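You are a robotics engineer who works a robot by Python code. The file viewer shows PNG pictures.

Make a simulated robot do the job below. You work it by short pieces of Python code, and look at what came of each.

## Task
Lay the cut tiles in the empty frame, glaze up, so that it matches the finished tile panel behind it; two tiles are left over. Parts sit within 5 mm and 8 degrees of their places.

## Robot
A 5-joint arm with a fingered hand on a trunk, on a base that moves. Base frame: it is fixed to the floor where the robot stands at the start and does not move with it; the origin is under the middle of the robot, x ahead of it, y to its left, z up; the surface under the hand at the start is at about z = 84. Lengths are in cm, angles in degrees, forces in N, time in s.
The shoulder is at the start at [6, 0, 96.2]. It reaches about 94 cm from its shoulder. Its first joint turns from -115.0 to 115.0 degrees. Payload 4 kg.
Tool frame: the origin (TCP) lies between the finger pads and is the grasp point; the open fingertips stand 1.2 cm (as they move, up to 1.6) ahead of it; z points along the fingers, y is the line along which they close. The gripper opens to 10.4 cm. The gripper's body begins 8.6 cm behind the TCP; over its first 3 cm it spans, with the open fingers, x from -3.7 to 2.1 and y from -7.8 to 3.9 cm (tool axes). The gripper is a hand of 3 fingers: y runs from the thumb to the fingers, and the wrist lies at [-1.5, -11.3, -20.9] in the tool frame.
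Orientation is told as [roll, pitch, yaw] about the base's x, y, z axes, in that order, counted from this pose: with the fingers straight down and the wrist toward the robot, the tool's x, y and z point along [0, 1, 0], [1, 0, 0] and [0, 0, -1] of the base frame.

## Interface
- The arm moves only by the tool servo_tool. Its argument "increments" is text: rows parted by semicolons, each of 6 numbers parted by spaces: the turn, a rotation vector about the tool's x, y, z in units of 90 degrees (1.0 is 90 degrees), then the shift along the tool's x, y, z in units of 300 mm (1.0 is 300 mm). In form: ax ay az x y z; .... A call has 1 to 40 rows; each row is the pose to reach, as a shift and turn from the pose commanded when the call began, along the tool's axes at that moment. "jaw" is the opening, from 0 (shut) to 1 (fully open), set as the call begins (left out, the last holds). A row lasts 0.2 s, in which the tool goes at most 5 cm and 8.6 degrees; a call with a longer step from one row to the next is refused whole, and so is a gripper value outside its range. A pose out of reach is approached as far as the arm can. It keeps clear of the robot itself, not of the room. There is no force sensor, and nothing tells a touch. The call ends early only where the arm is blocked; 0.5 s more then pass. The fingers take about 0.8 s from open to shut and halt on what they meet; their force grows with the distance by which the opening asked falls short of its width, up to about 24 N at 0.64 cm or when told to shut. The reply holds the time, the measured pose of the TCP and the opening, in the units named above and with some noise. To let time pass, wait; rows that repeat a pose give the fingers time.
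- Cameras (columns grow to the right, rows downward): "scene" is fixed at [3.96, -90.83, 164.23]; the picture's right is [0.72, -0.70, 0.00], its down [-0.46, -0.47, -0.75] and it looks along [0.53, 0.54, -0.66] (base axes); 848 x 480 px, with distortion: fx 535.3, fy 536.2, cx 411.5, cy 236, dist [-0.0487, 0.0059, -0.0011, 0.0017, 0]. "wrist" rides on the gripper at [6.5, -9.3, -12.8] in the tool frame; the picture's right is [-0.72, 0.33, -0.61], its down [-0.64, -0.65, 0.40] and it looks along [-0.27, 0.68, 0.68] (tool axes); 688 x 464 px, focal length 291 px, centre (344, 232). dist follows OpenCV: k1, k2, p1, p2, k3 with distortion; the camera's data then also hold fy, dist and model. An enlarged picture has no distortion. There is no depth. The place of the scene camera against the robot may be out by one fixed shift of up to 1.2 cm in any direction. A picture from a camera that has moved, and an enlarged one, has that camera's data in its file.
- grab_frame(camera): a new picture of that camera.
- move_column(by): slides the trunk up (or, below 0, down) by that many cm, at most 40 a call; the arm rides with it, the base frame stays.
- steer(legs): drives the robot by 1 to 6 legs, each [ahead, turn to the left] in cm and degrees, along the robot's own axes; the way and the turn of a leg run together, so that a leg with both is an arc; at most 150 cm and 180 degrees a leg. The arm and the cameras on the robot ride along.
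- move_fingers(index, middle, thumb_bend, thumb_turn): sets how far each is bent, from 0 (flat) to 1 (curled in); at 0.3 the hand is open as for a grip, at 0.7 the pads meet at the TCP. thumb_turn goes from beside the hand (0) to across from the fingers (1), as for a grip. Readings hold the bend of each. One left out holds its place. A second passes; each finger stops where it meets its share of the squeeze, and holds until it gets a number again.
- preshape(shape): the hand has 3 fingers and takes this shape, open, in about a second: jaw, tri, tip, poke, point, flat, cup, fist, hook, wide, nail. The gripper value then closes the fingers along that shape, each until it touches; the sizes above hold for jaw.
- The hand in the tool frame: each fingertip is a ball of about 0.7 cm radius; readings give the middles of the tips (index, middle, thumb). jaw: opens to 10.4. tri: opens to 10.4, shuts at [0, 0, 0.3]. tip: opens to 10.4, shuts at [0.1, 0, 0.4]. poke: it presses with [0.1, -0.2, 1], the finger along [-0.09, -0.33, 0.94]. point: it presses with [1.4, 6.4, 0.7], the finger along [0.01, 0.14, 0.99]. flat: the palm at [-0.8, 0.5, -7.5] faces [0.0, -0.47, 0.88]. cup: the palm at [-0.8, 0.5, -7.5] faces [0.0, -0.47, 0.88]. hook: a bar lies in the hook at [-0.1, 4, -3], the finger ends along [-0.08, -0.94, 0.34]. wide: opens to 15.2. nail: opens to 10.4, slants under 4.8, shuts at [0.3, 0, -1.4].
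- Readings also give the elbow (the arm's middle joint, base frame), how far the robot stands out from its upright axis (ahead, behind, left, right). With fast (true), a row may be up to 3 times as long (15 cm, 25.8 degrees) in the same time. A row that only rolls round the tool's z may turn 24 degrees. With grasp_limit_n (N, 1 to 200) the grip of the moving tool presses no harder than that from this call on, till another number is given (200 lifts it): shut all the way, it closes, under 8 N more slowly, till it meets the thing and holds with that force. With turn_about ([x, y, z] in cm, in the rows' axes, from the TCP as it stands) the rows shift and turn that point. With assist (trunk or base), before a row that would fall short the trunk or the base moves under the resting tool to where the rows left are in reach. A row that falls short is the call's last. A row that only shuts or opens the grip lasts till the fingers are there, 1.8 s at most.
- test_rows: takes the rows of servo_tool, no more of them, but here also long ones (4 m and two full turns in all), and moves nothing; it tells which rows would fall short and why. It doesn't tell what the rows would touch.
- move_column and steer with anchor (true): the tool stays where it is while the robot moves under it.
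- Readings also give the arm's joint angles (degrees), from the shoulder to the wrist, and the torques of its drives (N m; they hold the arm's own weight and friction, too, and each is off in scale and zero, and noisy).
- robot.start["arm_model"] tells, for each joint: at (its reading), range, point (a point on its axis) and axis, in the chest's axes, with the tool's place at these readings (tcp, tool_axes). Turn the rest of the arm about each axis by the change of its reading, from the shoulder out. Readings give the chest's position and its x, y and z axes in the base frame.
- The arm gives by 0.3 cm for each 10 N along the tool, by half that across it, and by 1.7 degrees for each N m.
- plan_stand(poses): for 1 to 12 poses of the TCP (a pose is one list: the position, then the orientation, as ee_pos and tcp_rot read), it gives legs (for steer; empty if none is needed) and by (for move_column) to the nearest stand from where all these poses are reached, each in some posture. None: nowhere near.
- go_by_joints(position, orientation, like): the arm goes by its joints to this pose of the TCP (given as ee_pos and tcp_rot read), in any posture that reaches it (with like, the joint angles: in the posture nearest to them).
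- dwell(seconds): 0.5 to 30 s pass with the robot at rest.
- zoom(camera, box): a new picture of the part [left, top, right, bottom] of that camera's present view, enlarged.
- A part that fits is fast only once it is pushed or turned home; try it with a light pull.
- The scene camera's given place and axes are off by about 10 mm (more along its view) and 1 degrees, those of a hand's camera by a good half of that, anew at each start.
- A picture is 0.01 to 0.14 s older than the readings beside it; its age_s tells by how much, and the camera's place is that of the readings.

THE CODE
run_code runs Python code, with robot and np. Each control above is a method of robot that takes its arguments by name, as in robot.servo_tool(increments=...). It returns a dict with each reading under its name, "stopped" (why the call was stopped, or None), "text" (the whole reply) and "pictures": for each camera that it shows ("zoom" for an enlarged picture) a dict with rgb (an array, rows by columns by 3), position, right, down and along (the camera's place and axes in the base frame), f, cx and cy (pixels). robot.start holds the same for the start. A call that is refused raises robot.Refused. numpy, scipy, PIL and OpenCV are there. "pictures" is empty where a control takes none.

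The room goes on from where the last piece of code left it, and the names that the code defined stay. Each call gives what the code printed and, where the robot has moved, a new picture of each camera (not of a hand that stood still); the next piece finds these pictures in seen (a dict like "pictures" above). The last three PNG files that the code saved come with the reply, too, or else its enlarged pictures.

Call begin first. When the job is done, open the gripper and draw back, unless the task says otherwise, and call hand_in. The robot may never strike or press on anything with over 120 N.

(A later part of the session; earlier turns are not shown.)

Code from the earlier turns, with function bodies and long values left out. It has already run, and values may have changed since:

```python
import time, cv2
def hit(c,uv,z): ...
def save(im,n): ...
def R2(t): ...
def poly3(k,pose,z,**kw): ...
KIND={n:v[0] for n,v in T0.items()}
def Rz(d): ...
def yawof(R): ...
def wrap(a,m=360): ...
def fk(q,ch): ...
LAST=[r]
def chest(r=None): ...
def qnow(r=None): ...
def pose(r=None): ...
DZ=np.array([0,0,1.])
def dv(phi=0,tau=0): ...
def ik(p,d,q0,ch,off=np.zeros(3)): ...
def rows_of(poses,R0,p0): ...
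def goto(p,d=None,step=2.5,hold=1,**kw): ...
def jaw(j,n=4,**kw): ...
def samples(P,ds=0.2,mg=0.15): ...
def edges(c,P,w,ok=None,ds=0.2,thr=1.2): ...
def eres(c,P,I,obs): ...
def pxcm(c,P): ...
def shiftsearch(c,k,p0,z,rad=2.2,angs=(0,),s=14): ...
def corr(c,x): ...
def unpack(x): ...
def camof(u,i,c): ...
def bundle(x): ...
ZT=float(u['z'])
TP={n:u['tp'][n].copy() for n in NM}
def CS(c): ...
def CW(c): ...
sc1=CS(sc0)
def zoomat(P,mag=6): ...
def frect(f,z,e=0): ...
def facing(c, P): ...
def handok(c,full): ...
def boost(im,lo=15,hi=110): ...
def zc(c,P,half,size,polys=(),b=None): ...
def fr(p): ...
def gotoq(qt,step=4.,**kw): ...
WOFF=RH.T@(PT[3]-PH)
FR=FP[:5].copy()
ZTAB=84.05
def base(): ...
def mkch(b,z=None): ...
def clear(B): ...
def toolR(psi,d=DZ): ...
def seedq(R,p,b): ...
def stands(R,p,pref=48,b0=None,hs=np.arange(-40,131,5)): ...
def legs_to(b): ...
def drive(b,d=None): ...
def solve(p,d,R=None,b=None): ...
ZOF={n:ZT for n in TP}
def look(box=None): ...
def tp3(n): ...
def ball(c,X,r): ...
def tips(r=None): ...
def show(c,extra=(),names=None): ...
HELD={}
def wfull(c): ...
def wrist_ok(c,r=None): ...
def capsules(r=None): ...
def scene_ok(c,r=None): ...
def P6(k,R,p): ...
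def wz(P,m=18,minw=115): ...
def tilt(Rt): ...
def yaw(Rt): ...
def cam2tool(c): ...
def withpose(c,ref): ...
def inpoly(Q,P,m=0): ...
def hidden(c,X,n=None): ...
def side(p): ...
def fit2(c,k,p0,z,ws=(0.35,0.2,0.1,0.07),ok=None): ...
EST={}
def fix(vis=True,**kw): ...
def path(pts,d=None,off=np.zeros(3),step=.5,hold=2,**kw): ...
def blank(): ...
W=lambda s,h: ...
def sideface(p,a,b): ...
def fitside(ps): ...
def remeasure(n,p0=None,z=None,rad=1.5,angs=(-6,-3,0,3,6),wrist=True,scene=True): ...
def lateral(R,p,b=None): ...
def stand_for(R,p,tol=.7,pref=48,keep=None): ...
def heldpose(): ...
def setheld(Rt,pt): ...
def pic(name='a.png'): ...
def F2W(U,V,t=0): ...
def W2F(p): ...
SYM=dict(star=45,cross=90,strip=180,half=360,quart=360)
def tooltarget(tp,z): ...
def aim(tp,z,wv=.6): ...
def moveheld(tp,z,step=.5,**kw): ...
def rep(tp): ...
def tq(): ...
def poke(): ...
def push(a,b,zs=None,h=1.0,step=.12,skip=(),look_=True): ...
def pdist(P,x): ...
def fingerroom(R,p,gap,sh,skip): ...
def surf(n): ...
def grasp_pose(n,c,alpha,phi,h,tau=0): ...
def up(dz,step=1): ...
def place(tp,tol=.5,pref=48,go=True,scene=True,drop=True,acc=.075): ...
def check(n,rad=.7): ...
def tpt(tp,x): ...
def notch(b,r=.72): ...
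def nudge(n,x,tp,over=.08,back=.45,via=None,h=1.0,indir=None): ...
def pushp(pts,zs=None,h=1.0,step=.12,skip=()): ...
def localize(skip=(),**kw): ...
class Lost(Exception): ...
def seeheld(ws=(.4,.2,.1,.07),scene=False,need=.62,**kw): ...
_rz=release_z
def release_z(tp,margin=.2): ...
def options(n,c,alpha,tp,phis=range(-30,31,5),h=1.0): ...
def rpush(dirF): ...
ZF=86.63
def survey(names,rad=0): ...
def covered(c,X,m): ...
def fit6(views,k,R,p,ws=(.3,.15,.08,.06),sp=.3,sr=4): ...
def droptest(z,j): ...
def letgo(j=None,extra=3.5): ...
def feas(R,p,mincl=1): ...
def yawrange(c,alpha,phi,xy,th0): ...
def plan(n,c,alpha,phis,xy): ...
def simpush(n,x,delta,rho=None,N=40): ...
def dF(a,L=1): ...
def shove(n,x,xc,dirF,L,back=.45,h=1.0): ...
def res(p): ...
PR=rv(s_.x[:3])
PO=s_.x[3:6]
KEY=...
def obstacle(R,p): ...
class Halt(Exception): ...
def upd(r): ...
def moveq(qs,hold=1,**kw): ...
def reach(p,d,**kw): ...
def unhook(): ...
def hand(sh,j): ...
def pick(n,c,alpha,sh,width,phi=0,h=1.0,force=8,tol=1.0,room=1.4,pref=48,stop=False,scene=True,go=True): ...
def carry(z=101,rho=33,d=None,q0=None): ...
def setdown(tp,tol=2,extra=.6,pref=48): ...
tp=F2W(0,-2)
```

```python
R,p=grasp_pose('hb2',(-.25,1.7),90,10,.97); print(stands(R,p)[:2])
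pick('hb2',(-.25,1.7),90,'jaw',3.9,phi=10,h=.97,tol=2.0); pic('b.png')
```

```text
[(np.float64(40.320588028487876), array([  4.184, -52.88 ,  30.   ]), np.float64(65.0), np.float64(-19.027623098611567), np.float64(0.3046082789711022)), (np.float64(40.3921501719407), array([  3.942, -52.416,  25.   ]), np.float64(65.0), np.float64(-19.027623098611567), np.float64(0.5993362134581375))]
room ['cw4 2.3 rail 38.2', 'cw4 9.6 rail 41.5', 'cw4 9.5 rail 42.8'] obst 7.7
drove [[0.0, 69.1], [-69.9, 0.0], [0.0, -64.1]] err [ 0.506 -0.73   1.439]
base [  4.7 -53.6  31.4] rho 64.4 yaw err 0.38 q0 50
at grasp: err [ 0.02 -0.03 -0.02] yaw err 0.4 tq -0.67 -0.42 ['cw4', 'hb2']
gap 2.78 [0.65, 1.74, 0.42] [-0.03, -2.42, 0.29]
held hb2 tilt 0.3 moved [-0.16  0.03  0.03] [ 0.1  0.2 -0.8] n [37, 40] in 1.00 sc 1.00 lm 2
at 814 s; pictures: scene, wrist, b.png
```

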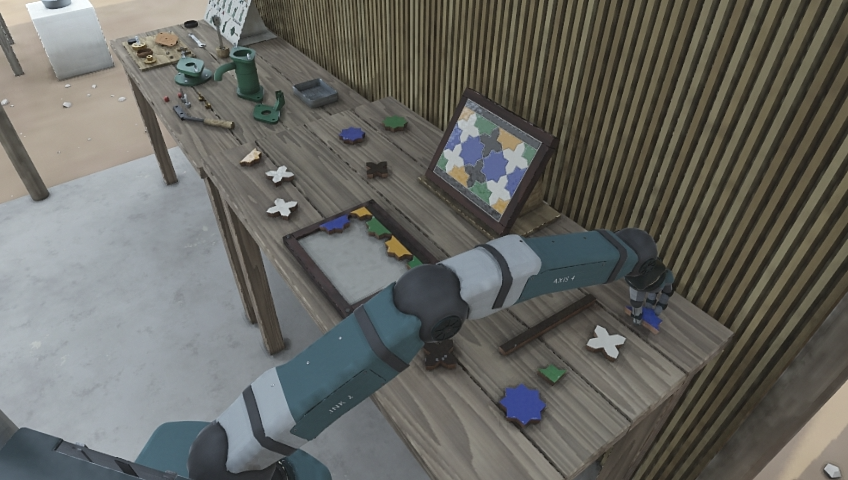

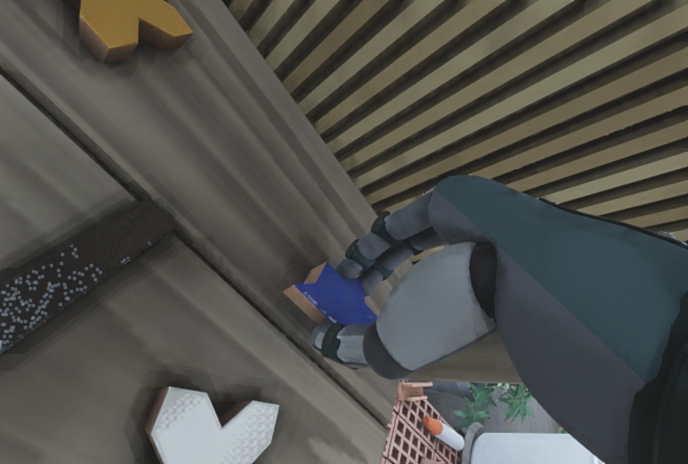

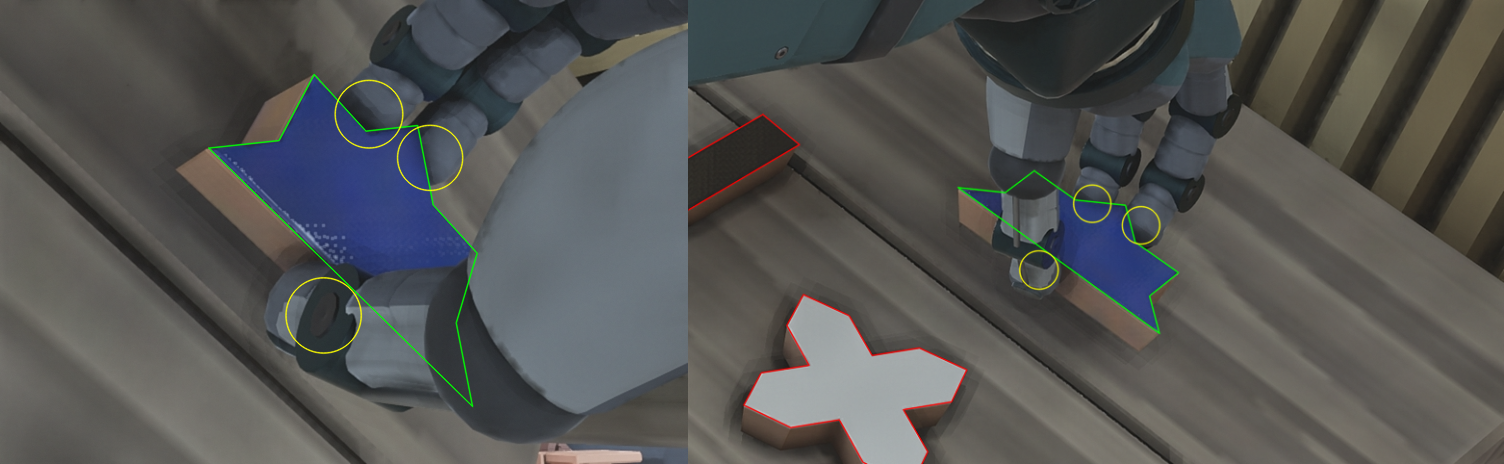

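```python
def natural(xy):
    """the yaw that the held tile would have at xy from the present stand"""
    d=HELD['R']@[0,0,-1.]; q=solve(np.r_[xy,87],d); R,p=fk(q,chest()); return yaw(R@HELD['R'])
tp=F2W(0,-2.5); tp[2]=natural(F2W(-1,-1.5)[:2]); print(tp); setdown(tp,tol=4)
pick('hb2',(0,1.45),0,'tip',5.55,phi=-10,h=1.0)
place(F2W(12.08,0,90),drop=False); letgo(extra=.5)
```

```text
[ 52.865 -21.829 -44.946]
base [  4.7 -53.6  31.4] rho 41.9 yaw err 0.81 q0 -2
held hb2 tilt 3.9 moved [ 0.08  0.05 -0.05] [-2.3 -2.9 -0. ] n [34, 48] in 0.99 sc 0.97 lm 4
held hb2 tilt 1.0 moved [-0.    0.   -0.01] [ 0.1 -0.2 -0. ] n [35, 48] in 0.99 sc 0.99 lm 5
held hb2 tilt 1.6 moved [ 0.   -0.01  0.03] [-0.4  0.3  0. ] n [34, 48] in 1.00 sc 0.99 lm 5
   off: xy [0.06 0.07] yaw -2.96 max 0.31 dz range 0.18 z 86.73
tq -0.64
hb2 at [ 52.831 -21.731 -47.154] n [97, 70] in 0.92
  free fit: dz -0.05 tilt 0.2 n [97, 72] in 0.98 | in frame [-0.09 -2.55 51.35]
room ['hb1 5.8 rail 4.8', 'hy2 3.4 rail 8.1'] obst 22.4
drove [[0.0, 65.2], [62.0, 0.0], [0.0, -66.7]] err [-1.685 -0.428  2.379]
base [-3.   8.4 32.4] rho 48.8 yaw err -0.14 q0 67
at grasp: err [-0.07  0.03  0.01] yaw err 0.2 tq -0.54 -0.56 ['hb1', 'qy1', 'hg2', 'hb2', 'hy2', 'qy2']
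gap 4.89 [0.09, 3.06, 0.4] [0.0, -3.37, 0.34]
held hb2 tilt 0.4 moved [-0.02 -0.01 -0.02] [0.2 0.4 0.8] n [57, 49] in 0.95 sc 0.87 lm 5
drove [[0.0, 50.9], [-52.9, 0.0], [0.0, -23.2]] err [-0.497  0.71  -0.709]
base [-10.2 -44.2  59.3] rho 48.9 yaw err 0.01 q0 56
held hb2 tilt 0.5 moved [-0.11 -0.04  0.13] [ 0.1 -0.5 -0.5] n [51, 39] in 1.00 sc 0.92 lm 6
   off: xy [-0.23 -0.1 ] yaw -0.20 max 0.26 dz range 0.06 z 89.71
release at 86.67 drop 0.04
held hb2 tilt 0.2 moved [ 0.01 -0.02 -0.04] [ 0.3 -0.1  0. ] n [53, 38] in 1.00 sc 1.00 lm 6
   off: xy [0.04 0.05] yaw 0.28 max 0.08 dz range 0.03 z 88.32
held hb2 tilt 0.2 moved [ 0.   -0.01  0.05] [-0.4  0.3  0.2] n [51, 37] in 1.00 sc 0.97 lm 6
   off: xy [-0.07 -0.01] yaw 0.17 max 0.08 dz range 0.02 z 86.67
tq -0.51
hb2 at [ 53.511 -34.15   -8.378] n [105, 79] in 0.95
  free fit: dz 0.03 tilt 0.1 n [105, 79] in 0.97 | in frame [12.09 -0.04 90.12]
at 878 s; pictures: scene, wrist, b.png, a.png
```

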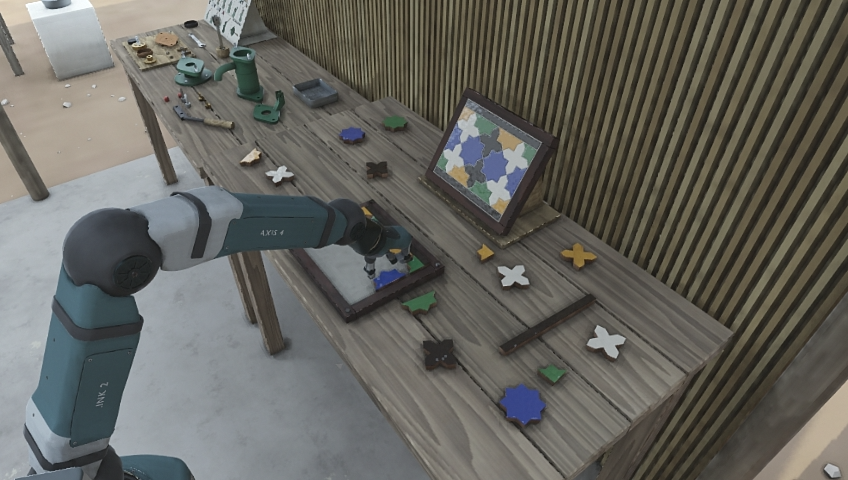

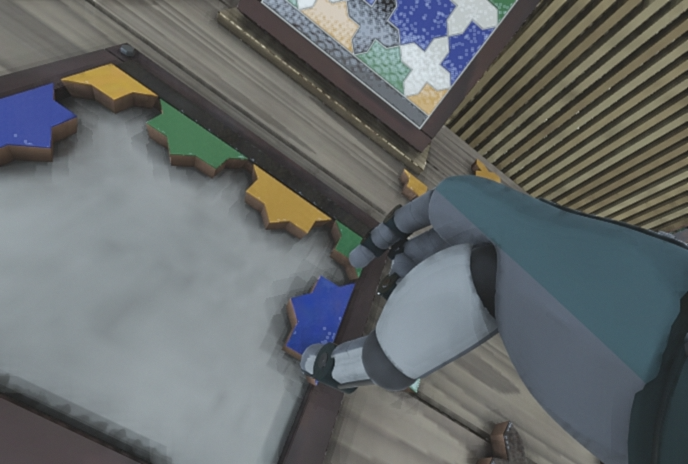

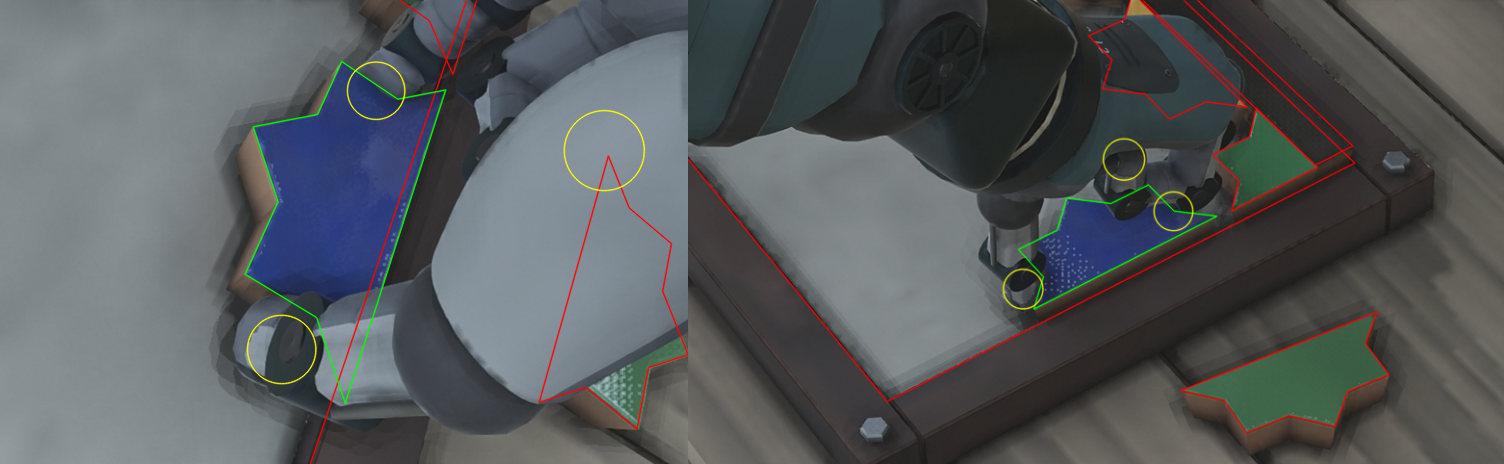

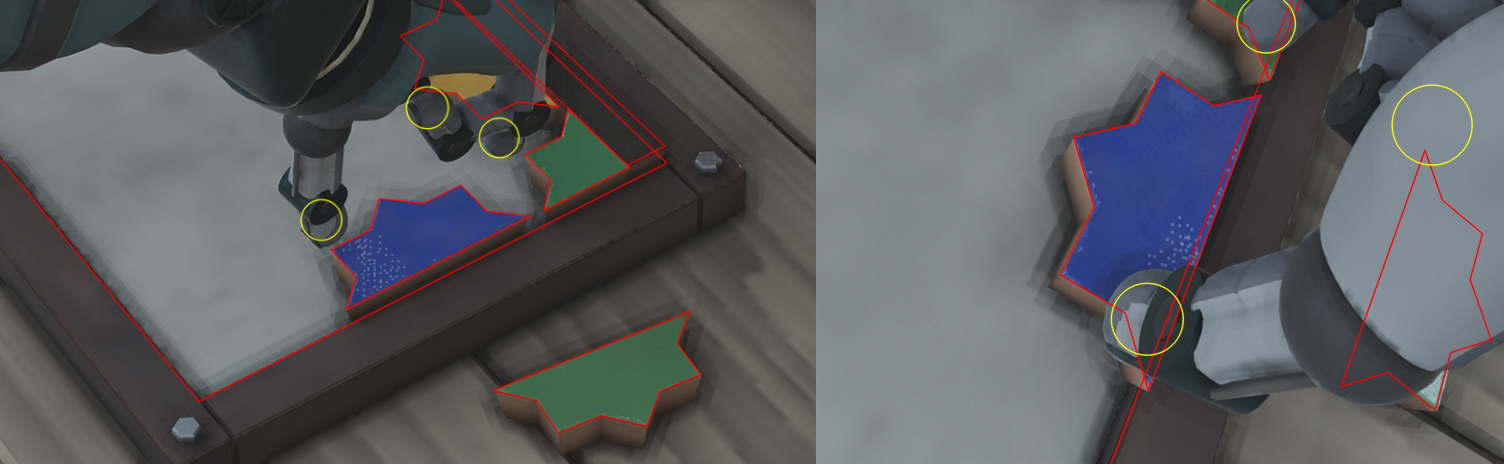

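```python
def sdist(P,Q):
    P=np.ascontiguousarray(P[:,:2]-FR[:2],np.float32)*100
    return np.array([-cv2.pointPolygonTest(P,(float((a-FR[0])*100),float((b-FR[1])*100)),True)/100 for a,b in Q[:,:2]])
def dense(P,ds=.4):
    return np.vstack([P[i]+(P[(i+1)%len(P)]-P[i])*np.linspace(0,1,max(2,int(np.linalg.norm(P[(i+1)%len(P)]-P[i])/ds)),endpoint=False)[:,None] for i in range(len(P))])
def inframe(): return [m for m in TP if ZOF[m]>86 and m!=HELD.get('n')]
def gaps(k,tp,skip=()):
    P=poly3(k,tp,0); g={}
    for m in inframe():
        if m in skip: continue
        Q=tp3(m)
        if np.linalg.norm(Q.mean(0)[:2]-P.mean(0)[:2])>(16 if KIND[m]=='strip' else 9): continue
        v=min(sdist(Q,P).min(),sdist(P,Q).min())
        if v<.6: g[m]=v
    return g
def besthole(k,U,V,t=0,skip=()):
    from scipy.optimize import minimize
    def cost(x):
        g=gaps(k,F2W(U+x[0],V+x[1],t+x[2]*15),skip); return sum(np.exp(-v/.04) for v in g.values())+2*(x@x)
    x=minimize(cost,np.zeros(3),method='Nelder-Mead',options=dict(initial_simplex=np.vstack([np.zeros(3),np.eye(3)*.05]),xatol=.003,fatol=1e-4)).x
    tp=F2W(U+x[0],V+x[1],t+x[2]*15); print('hole',W2F(tp).round(2),{m:round(v,2) for m,v in gaps(k,tp,skip).items()}); return tp
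def release_z(tp,margin=.15): return _rz(tp,margin)
def symto(tp):
    """the same place, with the turn nearest to the held tile's grip at a workable stand"""
    k=KIND[HELD['n']]; best=None
    for j in range(int(360/SYM[k])):
        t=np.array(tp,float); t[2]+=j*SYM[k]; R,p=tooltarget(t,ZF); o=stands(R,p,hs=np.arange(-40,131,10))
        if o:
            c=o[0][0]+abs(o[0][3]+25)*.25
            if best is None or c<best[0]: best=(c,t,o[0][3])
    print('az',round(best[2])); return best[1]
pick('cw3',(0,0),-45,'tip',3.75,phi=-10,h=1.2)
survey(['hy2','qg1','hb2','hb1','hg2','qy1'])
tp=symto(besthole('cross',8.1,4.1)); place(tp,drop=False,acc=.06)
```

```text
room ['qy2 5.5 rail 10.8', 'qy2 9.3 rail 17.7'] obst 9.7
base [  2.3 -23.   59.5] rho 63.2 yaw err -0.38 q0 86
at grasp: err [ 0.01 -0.02 -0.03] yaw err -0.4 tq -0.6 -0.66 ['qy2', 'cw3', 'cy']
gap 3.18 [0.0, 2.31, 0.47] [-0.03, -2.4, 0.28]
held cw3 tilt 0.9 moved [0.06 0.01 0.02] [ 0.8 -0.4  0.5] n [54, 47] in 0.94 sc 0.94 lm 3
hy2 [  4.15   8.09 179.34] in 1.00 moved 0.01
qg1 [  12.15    8.29 -179.98] in 1.00 moved 0.00
hb2 [12.07 -0.04 90.22] in 0.95 moved 0.02
hb1 hidden
hg2 hidden
qy1 hidden
hole [ 8.08  4.04 -0.78] {'qg1': np.float64(0.13), 'hy2': np.float64(0.08), 'hb2': np.float64(0.1), 'st1': np.float64(0.24)}
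az -43
drove [[0.0, 22.9], [29.8, 0.0], [0.0, -47.4]] err [ 0.268  0.36  -0.569]
base [ 6.5  6.9 34.4] rho 50.0 yaw err -0.50 q0 78
held cw3 tilt 1.4 moved [ 0.08 -0.    0.06] [ 0.9 -1.  -1.5] n [56, 53] in 0.90 sc 0.78 lm 5
   off: xy [-0.01  0.14] yaw -1.76 max 0.26 dz range 0.14 z 90.35
release at 87.89 drop 1.26
held cw3 tilt 0.5 moved [0.   0.01 0.03] [0.3 0.2 0.3] n [56, 60] in 0.91 sc 0.81 lm 5
   off: xy [-0.09 -0.02] yaw 0.17 max 0.10 dz range 0.06 z 88.34
held cw3 tilt 0.2 moved [-0.01 -0.03 -0.02] [-0.3  0.1  0.7] n [54, 60] in 0.90 sc 0.83 lm 5
   off: xy [ 0.08 -0.1 ] yaw 0.89 max 0.18 dz range 0.03 z 87.95
held cw3 tilt 0.2 moved [-0.   -0.01  0.  ] [-0.1  0.3 -0. ] n [55, 49] in 0.98 sc 0.91 lm 5
   off: xy [0.02 0.  ] yaw 0.02 max 0.02 dz range 0.02 z 87.99
held cw3 tilt 0.3 moved [-0.    0.01  0.01] [ 0.1 -0.  -0. ] n [54, 56] in 0.95 sc 0.86 lm 5
   off: xy [-0.04 -0.07] yaw -0.00 max 0.08 dz range 0.04 z 87.85
held cw3 tilt 0.3 moved [ 0.   -0.01 -0.02] [-0.1 -0.2  0. ] n [56, 50] in 0.98 sc 0.90 lm 5
   off: xy [-0.03  0.06] yaw 0.03 max 0.06 dz range 0.04 z 87.89
tq -0.68
at 915 s; pictures: scene, wrist, b.png
```

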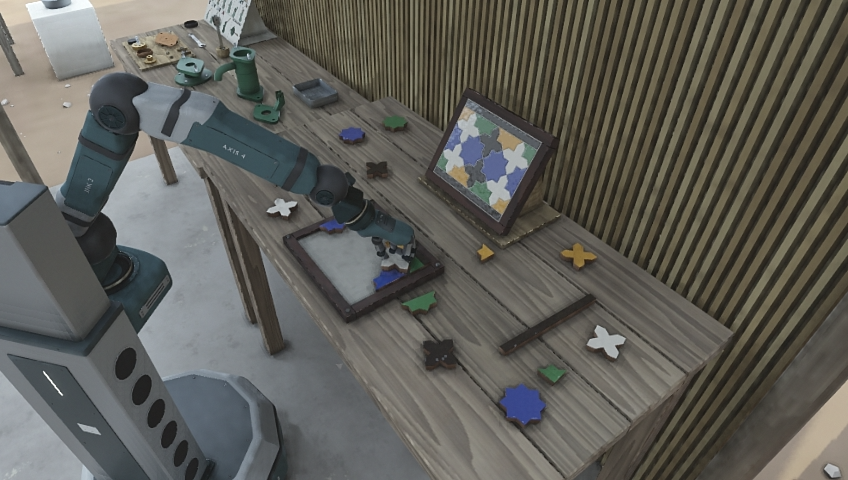

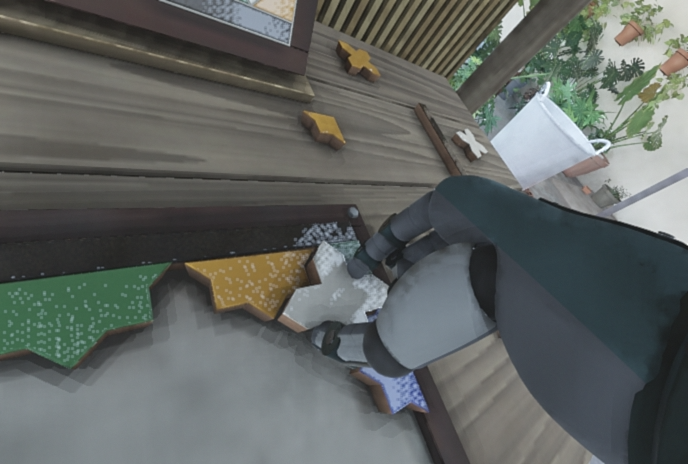

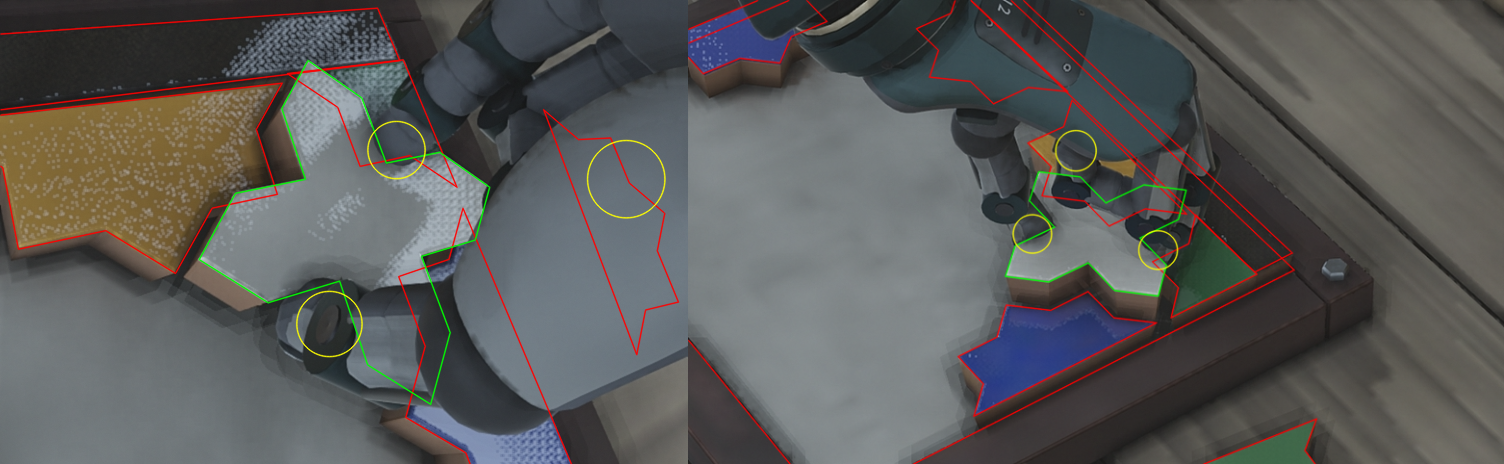

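```python
letgo(); survey(['hy2','qg1','hb2'])
```

```text
cw3 at [ 58.22  -30.925  -9.569] n [136, 110] in 1.00
  free fit: dz 0.01 tilt 0.1 n [136, 110] in 0.99 | in frame [ 8.2   4.14 88.93]
hy2 [  4.13   8.09 179.67] in 0.89 moved 0.03
qg1 [  12.14    8.29 -179.97] in 0.93 moved 0.01
hb2 [12.05 -0.03 90.23] in 0.92 moved 0.02
at 919 s; pictures: scene, wrist, a.png
```

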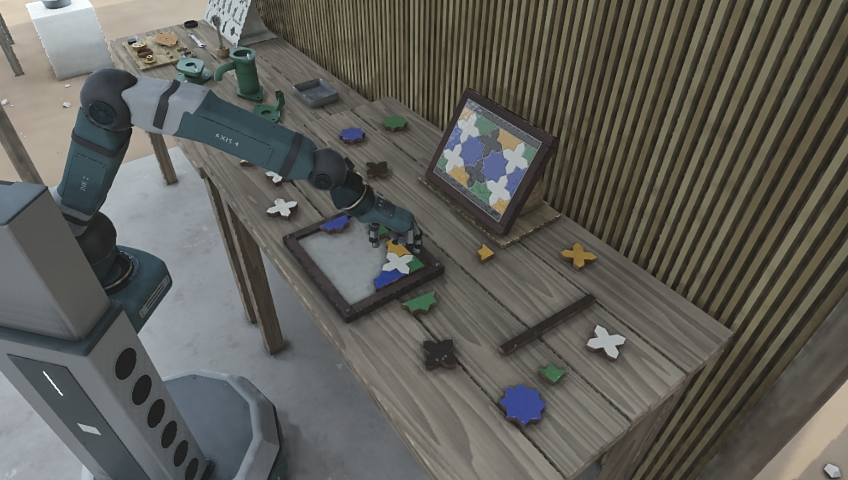

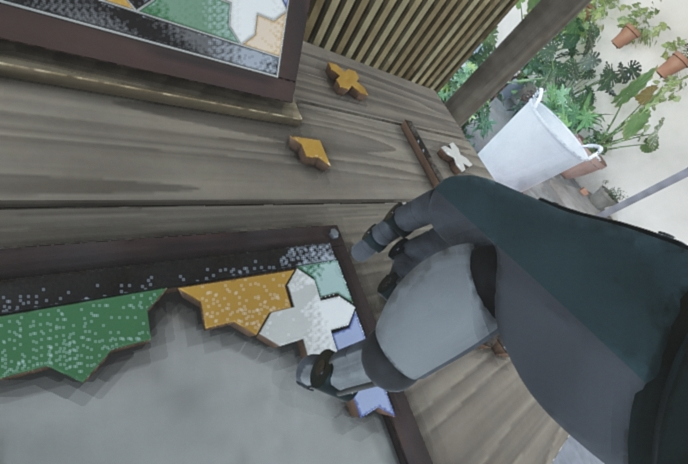

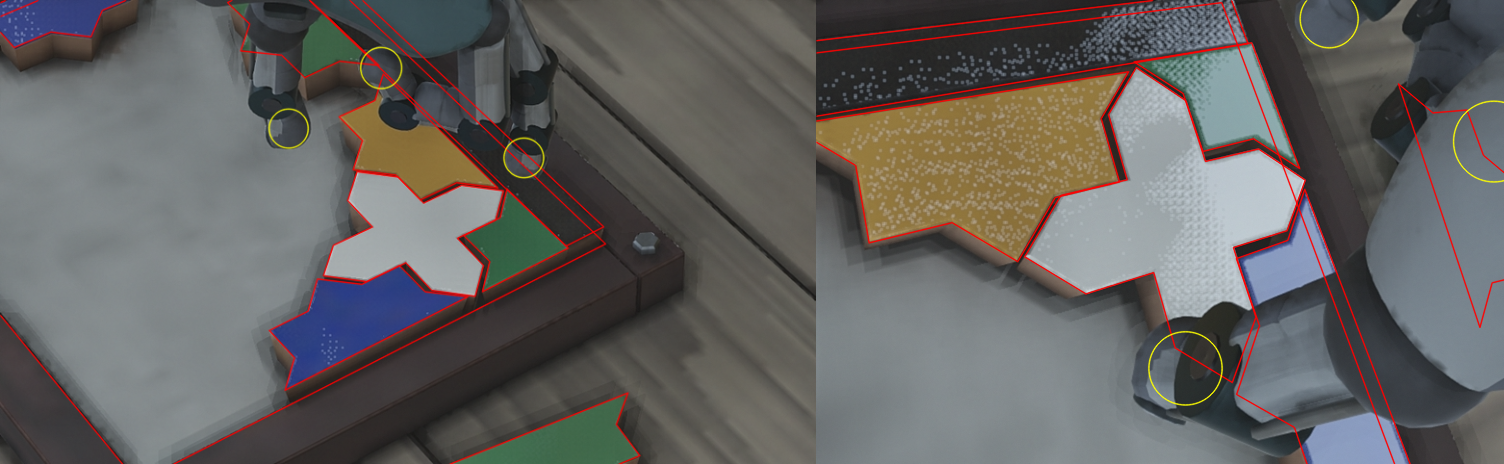

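```python
up(4); pick('qg2',(1.42,1.52),0,'tip',2.72,phi=15,h=1.0,tol=1.5)
tp=F2W(-3.5,-1.5); tp[2]=323; setdown(tp)
```

```text
room ['sb2 1.7 rail 31.7', 'cw4 6.6 rail 31.2'] obst 27.8
drove [[0.0, 49.0], [-58.4, 0.0], [0.0, -48.4]] err [-0.682  0.639 -0.083]
base [ -0.8 -50.5  34.9] rho 47.9 yaw err -0.41 q0 56
at grasp: err [-0.04  0.   -0.01] yaw err -0.0 tq -0.7 -0.65 ['qg2', 'sb2', 'cw4', 'cy']
gap 2.47 [-0.01, 1.74, 0.34] [-0.01, -1.99, 0.38]
held qg2 tilt 0.4 moved [-0.06  0.01  0.05] [ 0.2 -0.4 -0.2] n [33, 28] in 1.00 sc 0.98 lm 3
drove [[0.0, 48.7], [94.0, 0.0], [0.0, -78.6]] err [-1.192  0.475  1.154]
base [ 8.4 43.4  6.2] rho 63.2 yaw err 0.61 q0 62
held qg2 tilt 2.6 moved [ 0.08 -0.04 -0.02] [ 2.7 -0.2 -0.8] n [33, 32] in 0.88 sc 0.91 lm 4
held qg2 tilt 0.9 moved [-0. -0. -0.] [ 0.1 -0.2  0. ] n [36, 34] in 0.89 sc 0.90 lm 4
held qg2 tilt 0.9 moved [ 0.01 -0.22  0.  ] [ 0.4 -0.4  2.9] n [36, 31] in 0.87 sc 0.84 lm 4
   off: xy [ 0.04 -0.1 ] yaw 4.46 max 0.30 dz range 0.06 z 86.75
tq -0.67
qg2 at [ 54.378 -18.73  -33.104] n [78, 72] in 0.75
  free fit: dz -0.02 tilt 0.6 n [78, 73] in 0.89 | in frame [-3.29 -1.46 65.4 ]
at 968 s; pictures: scene, wrist, a.png
```

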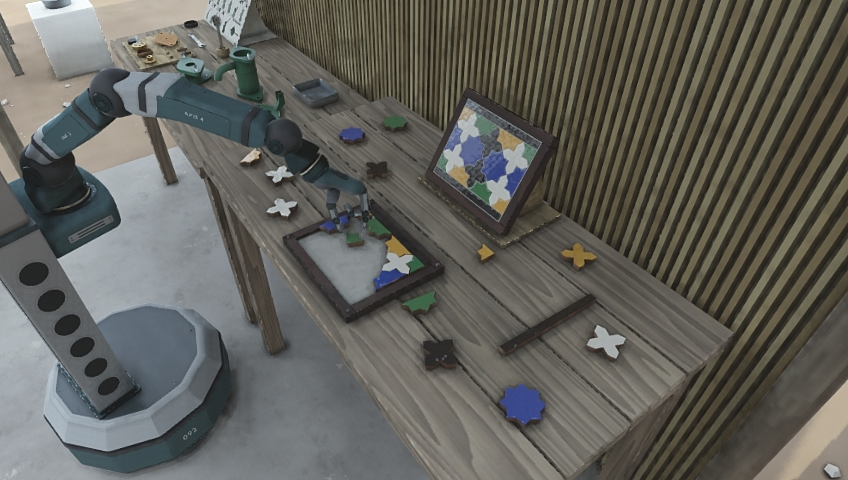

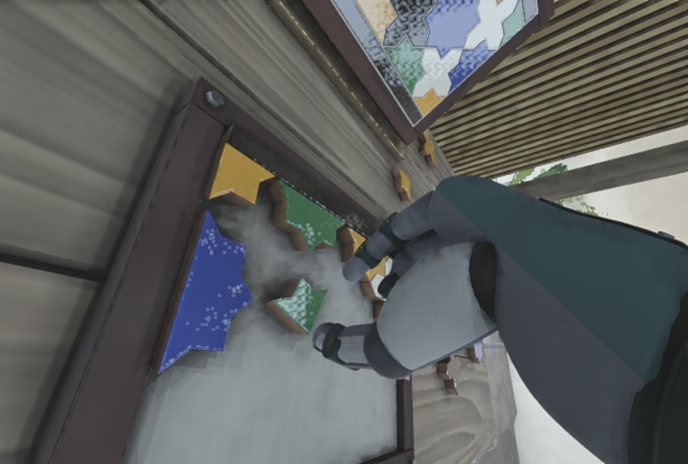

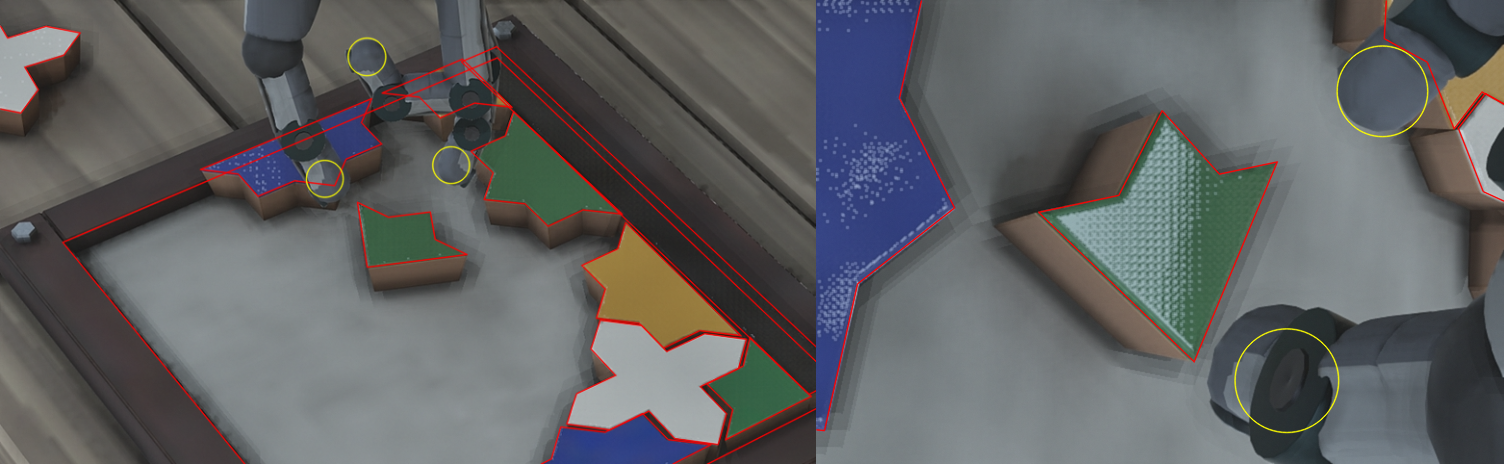

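```python
up(4); pick('qy2',(1.52,1.42),-90,'tip',2.72,phi=0,h=1.0,tol=1.5)
setdown(np.array([62.,-2.5,42.]))
```

```text
room ['st1 9.9 rail 7.2', 'cy 14.0 rail 13.2'] obst 0.5
drove [[0.0, 78.5], [-79.0, 0.0], [0.0, -39.7]] err [0.816 0.195 0.66 ]
base [  2.  -35.1  45.7] rho 58.3 yaw err -0.36 q0 55
Traceback (most recent call last):
  File "code61", line 14, in pick
    reach(p+[0,0,3],d); fix()
    ~~~~~^^^^^^^^^^^^^
  File "code60", line 29, in reach
    gotoq(qt,**kw); return goto(p,d)
                           ~~~~^^^^^
  File "code8", line 54, in goto
    return moveq(qs,hold,**kw)
  File "code60", line 20, in moveq
    if om<min(2.0,o0-.2): raise Halt('path near an obstacle %.1f'%om)
                          ^^^^^^^^^^^^^^^^^^^^^^^^^^^^^^^^^^^^^^^^^^^
Halt: path near an obstacle 1.5
at 987 s; pictures: scene, wrist
```

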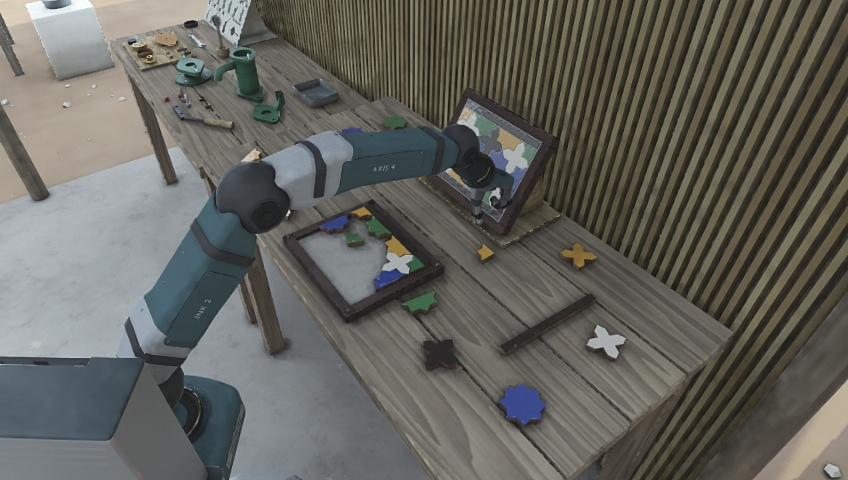

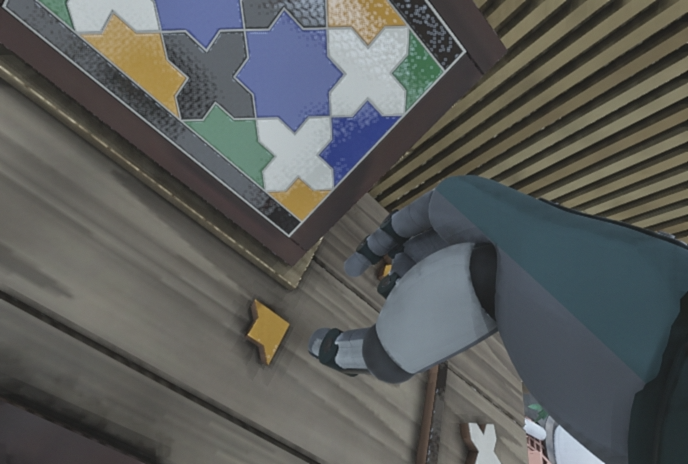

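```python
KEY0=KEY.copy()
def obstacle(R,p):
    ft=np.array(LAST[0]['fingertips']); y=max(ft[0,1],2)
    K=np.vstack([ft+[0,0,.8],[ft[0]+[0,1,.3],ft[0]+[0,1.9,-1.7],[1,max(6.2,y+1.5),-3.2],[-2,6.5,-3.2]],KEY0[5:11]])
    X=K@R.T+p; L=(X-PO)@PR
    dpan=np.linalg.norm(np.maximum(0,np.maximum([-2.5,-2.5,-.5]-L,L-[26.7,22.5,9])),axis=1).min()
    dwall=(106+0.12*X[:,1]-X[:,0]).min(); dpost=np.hypot(X[:,0]+26.5,X[:,1]+86.5).min()-5
    dother=min([99]+[max(44-x[1],x[2]-112,66+.12*x[1]-x[0]) for x in X])
    return min(dpan,dwall,dpost,dother)
pick('qy2',(1.52,1.42),-90,'tip',2.72,phi=0,h=1.0,tol=1.5)
setdown(np.array([62.,-2.5,42.]))
```

```text
room ['st1 9.9 rail 7.2', 'cy 14.0 rail 13.2'] obst 0.8
base [  2.  -35.1  45.7] rho 58.3 yaw err -0.36 q0 55
Traceback (most recent call last):
  File "code70", line 10, in <module>
    pick('qy2',(1.52,1.42),-90,'tip',2.72,phi=0,h=1.0,tol=1.5)
    ~~~~^^^^^^^^^^^^^^^^^^^^^^^^^^^^^^^^^^^^^^^^^^^^^^^^^^^^^^
  File "code61", line 15, in pick
    path([p+[0,0,1.7]],d); fix(); t0=tq()
    ~~~~^^^^^^^^^^^^^^^^^
  File "code26", line 22, in path
    R1,p1=fk(q,ch); r=moveq(qs,hold,**kw)
                      ~~~~~^^^^^^^^^^^^^^
  File "code60", line 20, in moveq
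    if om<min(2.0,o0-.2): raise Halt('path near an obstacle %.1f'%om)
                          ^^^^^^^^^^^^^^^^^^^^^^^^^^^^^^^^^^^^^^^^^^^
Halt: path near an obstacle 1.6
at 990 s; pictures: scene, wrist, 1852_zoom.png, 1853_zoom.png
```

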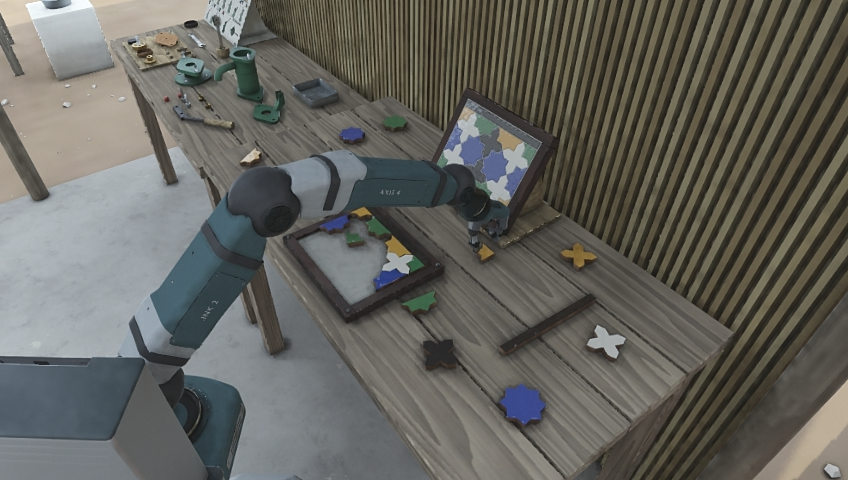

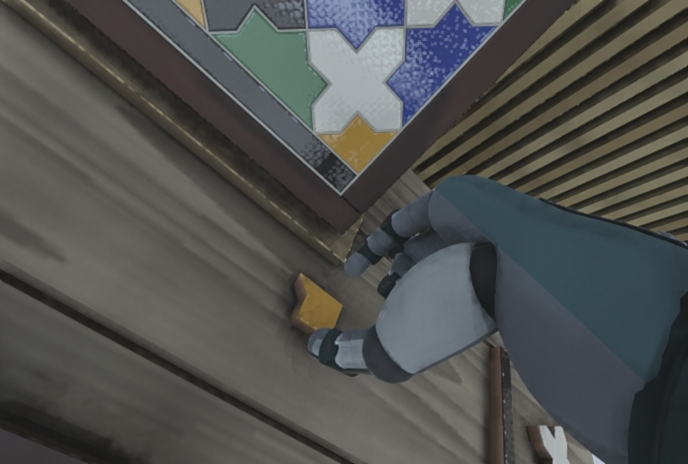

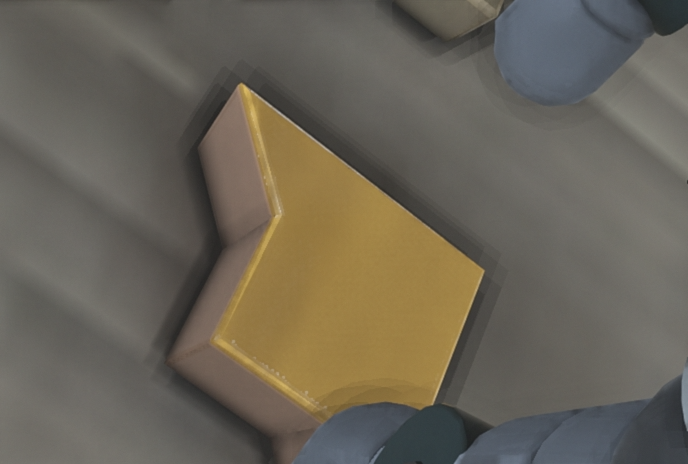

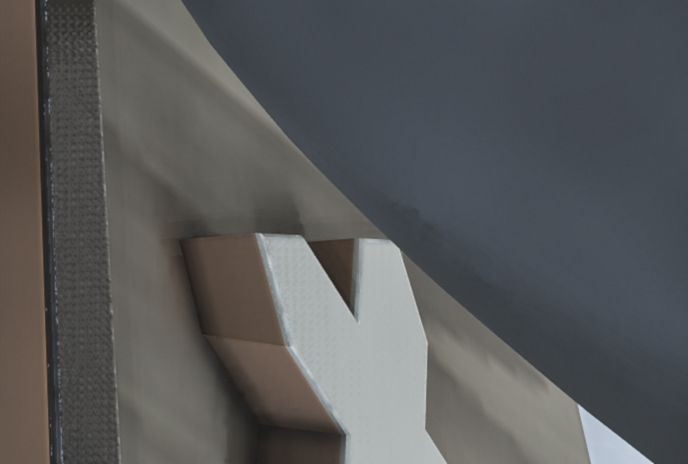

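```python
c=look([280,190,400,290]); save(c['rgb'],'b.png')
cs=zoomat([79,-42,85],6); print(hit(sc1,[503,247],84.05),hit(sc1,[503,244],84.85))
GUARD=[.5]
def moveq(qs,hold=1,**kw):
    ch=chest(); R0,p0=fk(qnow(),ch); ps=[fk(q,ch) for q in qs]; o0=obstacle(R0,p0); om=min(obstacle(*x) for x in ps)
    if om<min(GUARD[0],o0-.2): raise Halt('path near an obstacle %.1f'%om)
    ps+=[ps[-1]]*hold
    return upd(robot.servo_tool(increments=rows_of(ps,R0,p0),**kw))
R,p=grasp_pose('qy2',(1.52,1.42),-90,0,1.0); f=p+R@[0,2.56+.95,0]; print('finger back',f)
w=look(); print(hit(w,[344,264],84.05),hit(w,[344,258],84.85),hit(w,[250,190],84.05)); blank()
```

```text
[ 80.388 -41.663  84.05 ] [ 80.416 -41.524  84.85 ]
finger back [ 78.522 -41.355  85.4  ]
[ 80.283 -42.711  84.05 ] [ 80.195 -42.097  84.85 ] [ 81.521 -33.384  84.05 ]
at 990 s; pictures: b.png, a.png
```

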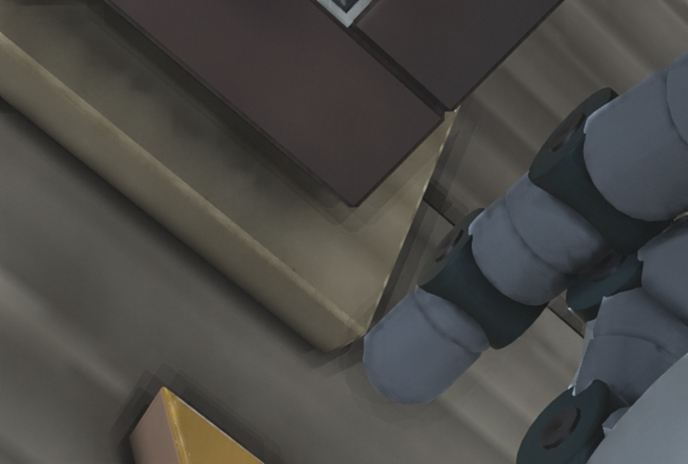

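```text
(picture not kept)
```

```python
pick('qy2',(1.52,1.42),-90,'tip',2.72,phi=0,h=1.0,room=1.1,go=False)
path([EST['p']+[-3,0,4]],step=1); GUARD[0]=2.0
setdown(np.array([62.,-2.5,42.]))
```

```text
room ['st1 10.0 rail 7.3', 'cy 14.1 rail 13.1'] obst 0.8
at grasp: err [-0.05  0.02  0.14] yaw err 0.0 tq -0.59 -0.69 ['qy2', 'cw4']
gap 2.17 [0.02, 1.67, 0.38] [0.08, -1.85, 0.3]
held qy2 tilt 1.0 moved [0.05 0.   0.04] [0.9 0.4 1.4] n [36, 29] in 0.98 sc 1.00 lm 1
drove [[0.0, 39.1], [87.8, 0.0], [0.0, -59.9]] err [ 0.004 -0.869 -0.203]
base [ 9.8 51.5 24.8] rho 60.3 yaw err 0.52 q0 76
held qy2 tilt 1.0 moved [ 0.02 -0.01  0.01] [ 0.9 -0.3 -0.7] n [35, 22] in 0.98 sc 1.03 lm 1
held qy2 tilt 0.2 moved [ 0.02 -0.03  0.  ] [-0.   0.4  0.7] n [36, 21] in 0.98 sc 1.00 lm 2
held qy2 tilt 0.2 moved [0.   0.02 0.03] [-0.3  0.1 -0. ] n [36, 21] in 1.00 sc 1.00 lm 2
   off: xy [0.04 0.07] yaw 0.62 max 0.11 dz range 0.01 z 85.42
tq -0.6
qy2 at [62.042 -2.438 41.78 ] n [78, 48] in 0.99
  free fit: dz 0.00 tilt 0.3 n [78, 48] in 0.99 | in frame [-20.54   3.71 140.28]
at 1027 s; pictures: scene, wrist, a.png
```

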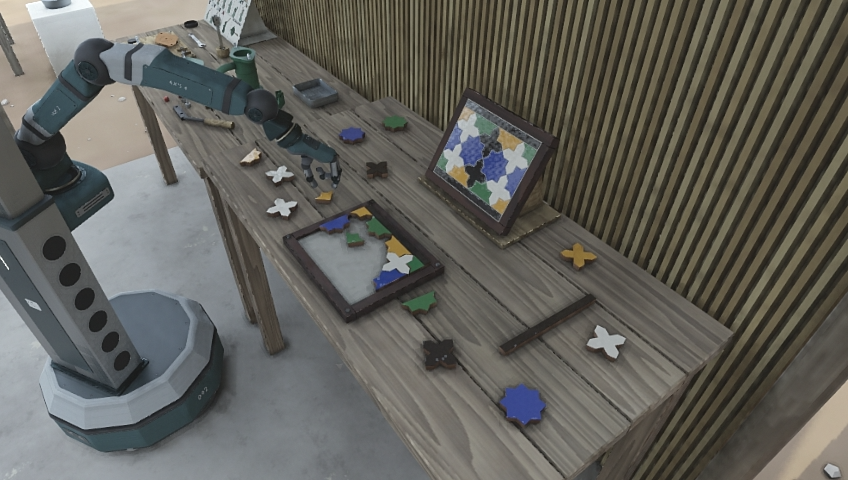

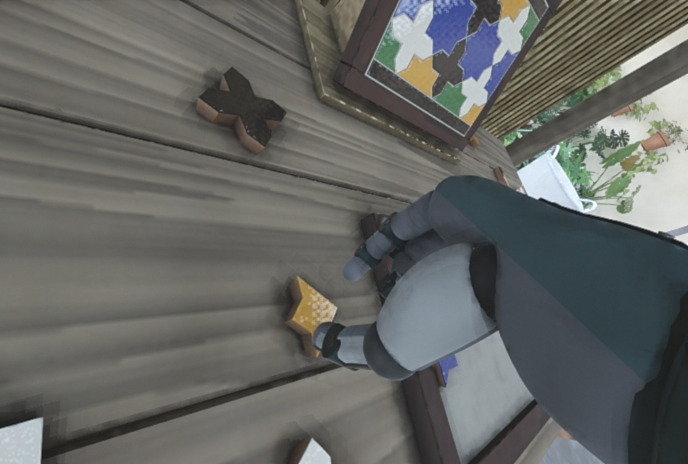

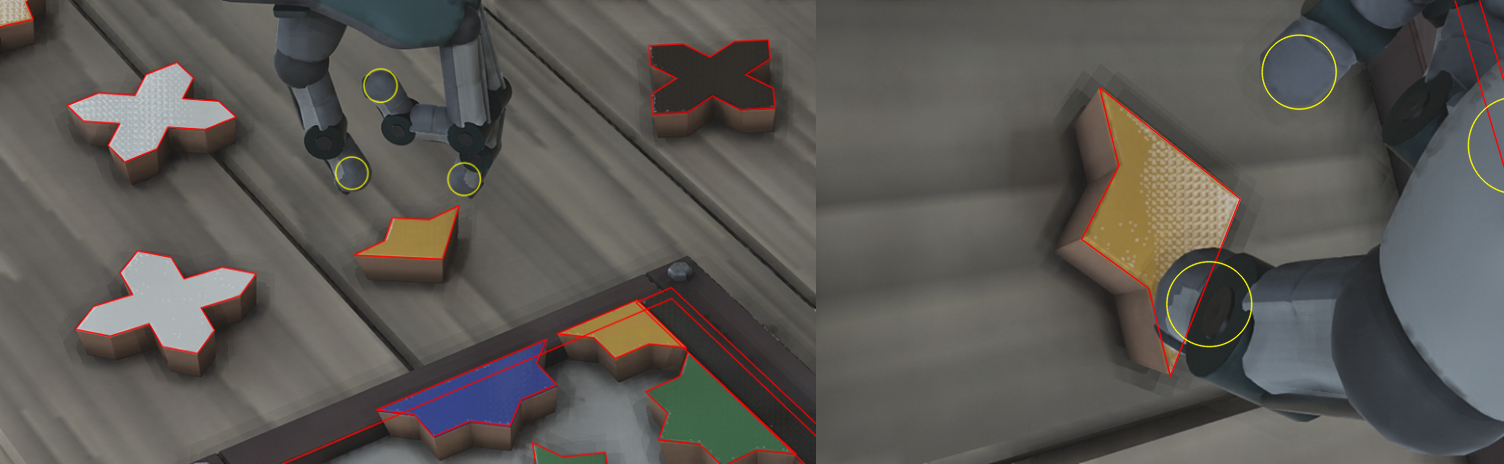

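```python
up(6); drive(np.array([2.,-38.,10.]),DZ); fix(False)
def swing(dth,e=-10.,piv=9.):
    n='st2'; t=TP[n].copy(); s=np.sign(dth)
    x=np.array([e,s*np.sign(-e)*(.86+.72)]); pv=tpt(t,(piv,0)); a=tpt(t,x)
    pts=[tpt(t,x*[1,1.35])]+[pv+R2(dth*f)@(a-pv) for f in (0,.25,.5,.75,1)]
    print('room',min((round(pdist(tp3(m),q),1),m) for m in TP if m!=n for q in pts))
    pushp(pts,zs=ZTAB,h=.95,skip=[n],step=.25); print(LAST[0]['fingertips'])
    TP[n]=np.r_[pv+R2(dth)@(t[:2]-pv),t[2]+dth]; up(3); fix(skip=[n]); EST['V']=remeasure(n,rad=2.5,angs=np.arange(-9,9.1,1.)); pic()
print(tpt(TP['st2'],(-10,1.6)))
swing(22)
```

```text
drove [[0.0, 60.1], [-89.8, 0.0], [0.0, -75.0]] err [ 1.08  -0.71   1.011]
[ 78.664 -65.491]
room (4.7, 'cw4')
pushed; wrist torque -0.73 -0.73
[[0.13, 0.93, 0.64], [-0.91, -0.38, -4.69], [3.65, 3.92, -2.97]]
st2 at [ 69.266 -57.67  187.262] n [330, 146] in 0.81
at 1066 s; pictures: scene, wrist, a.png
```

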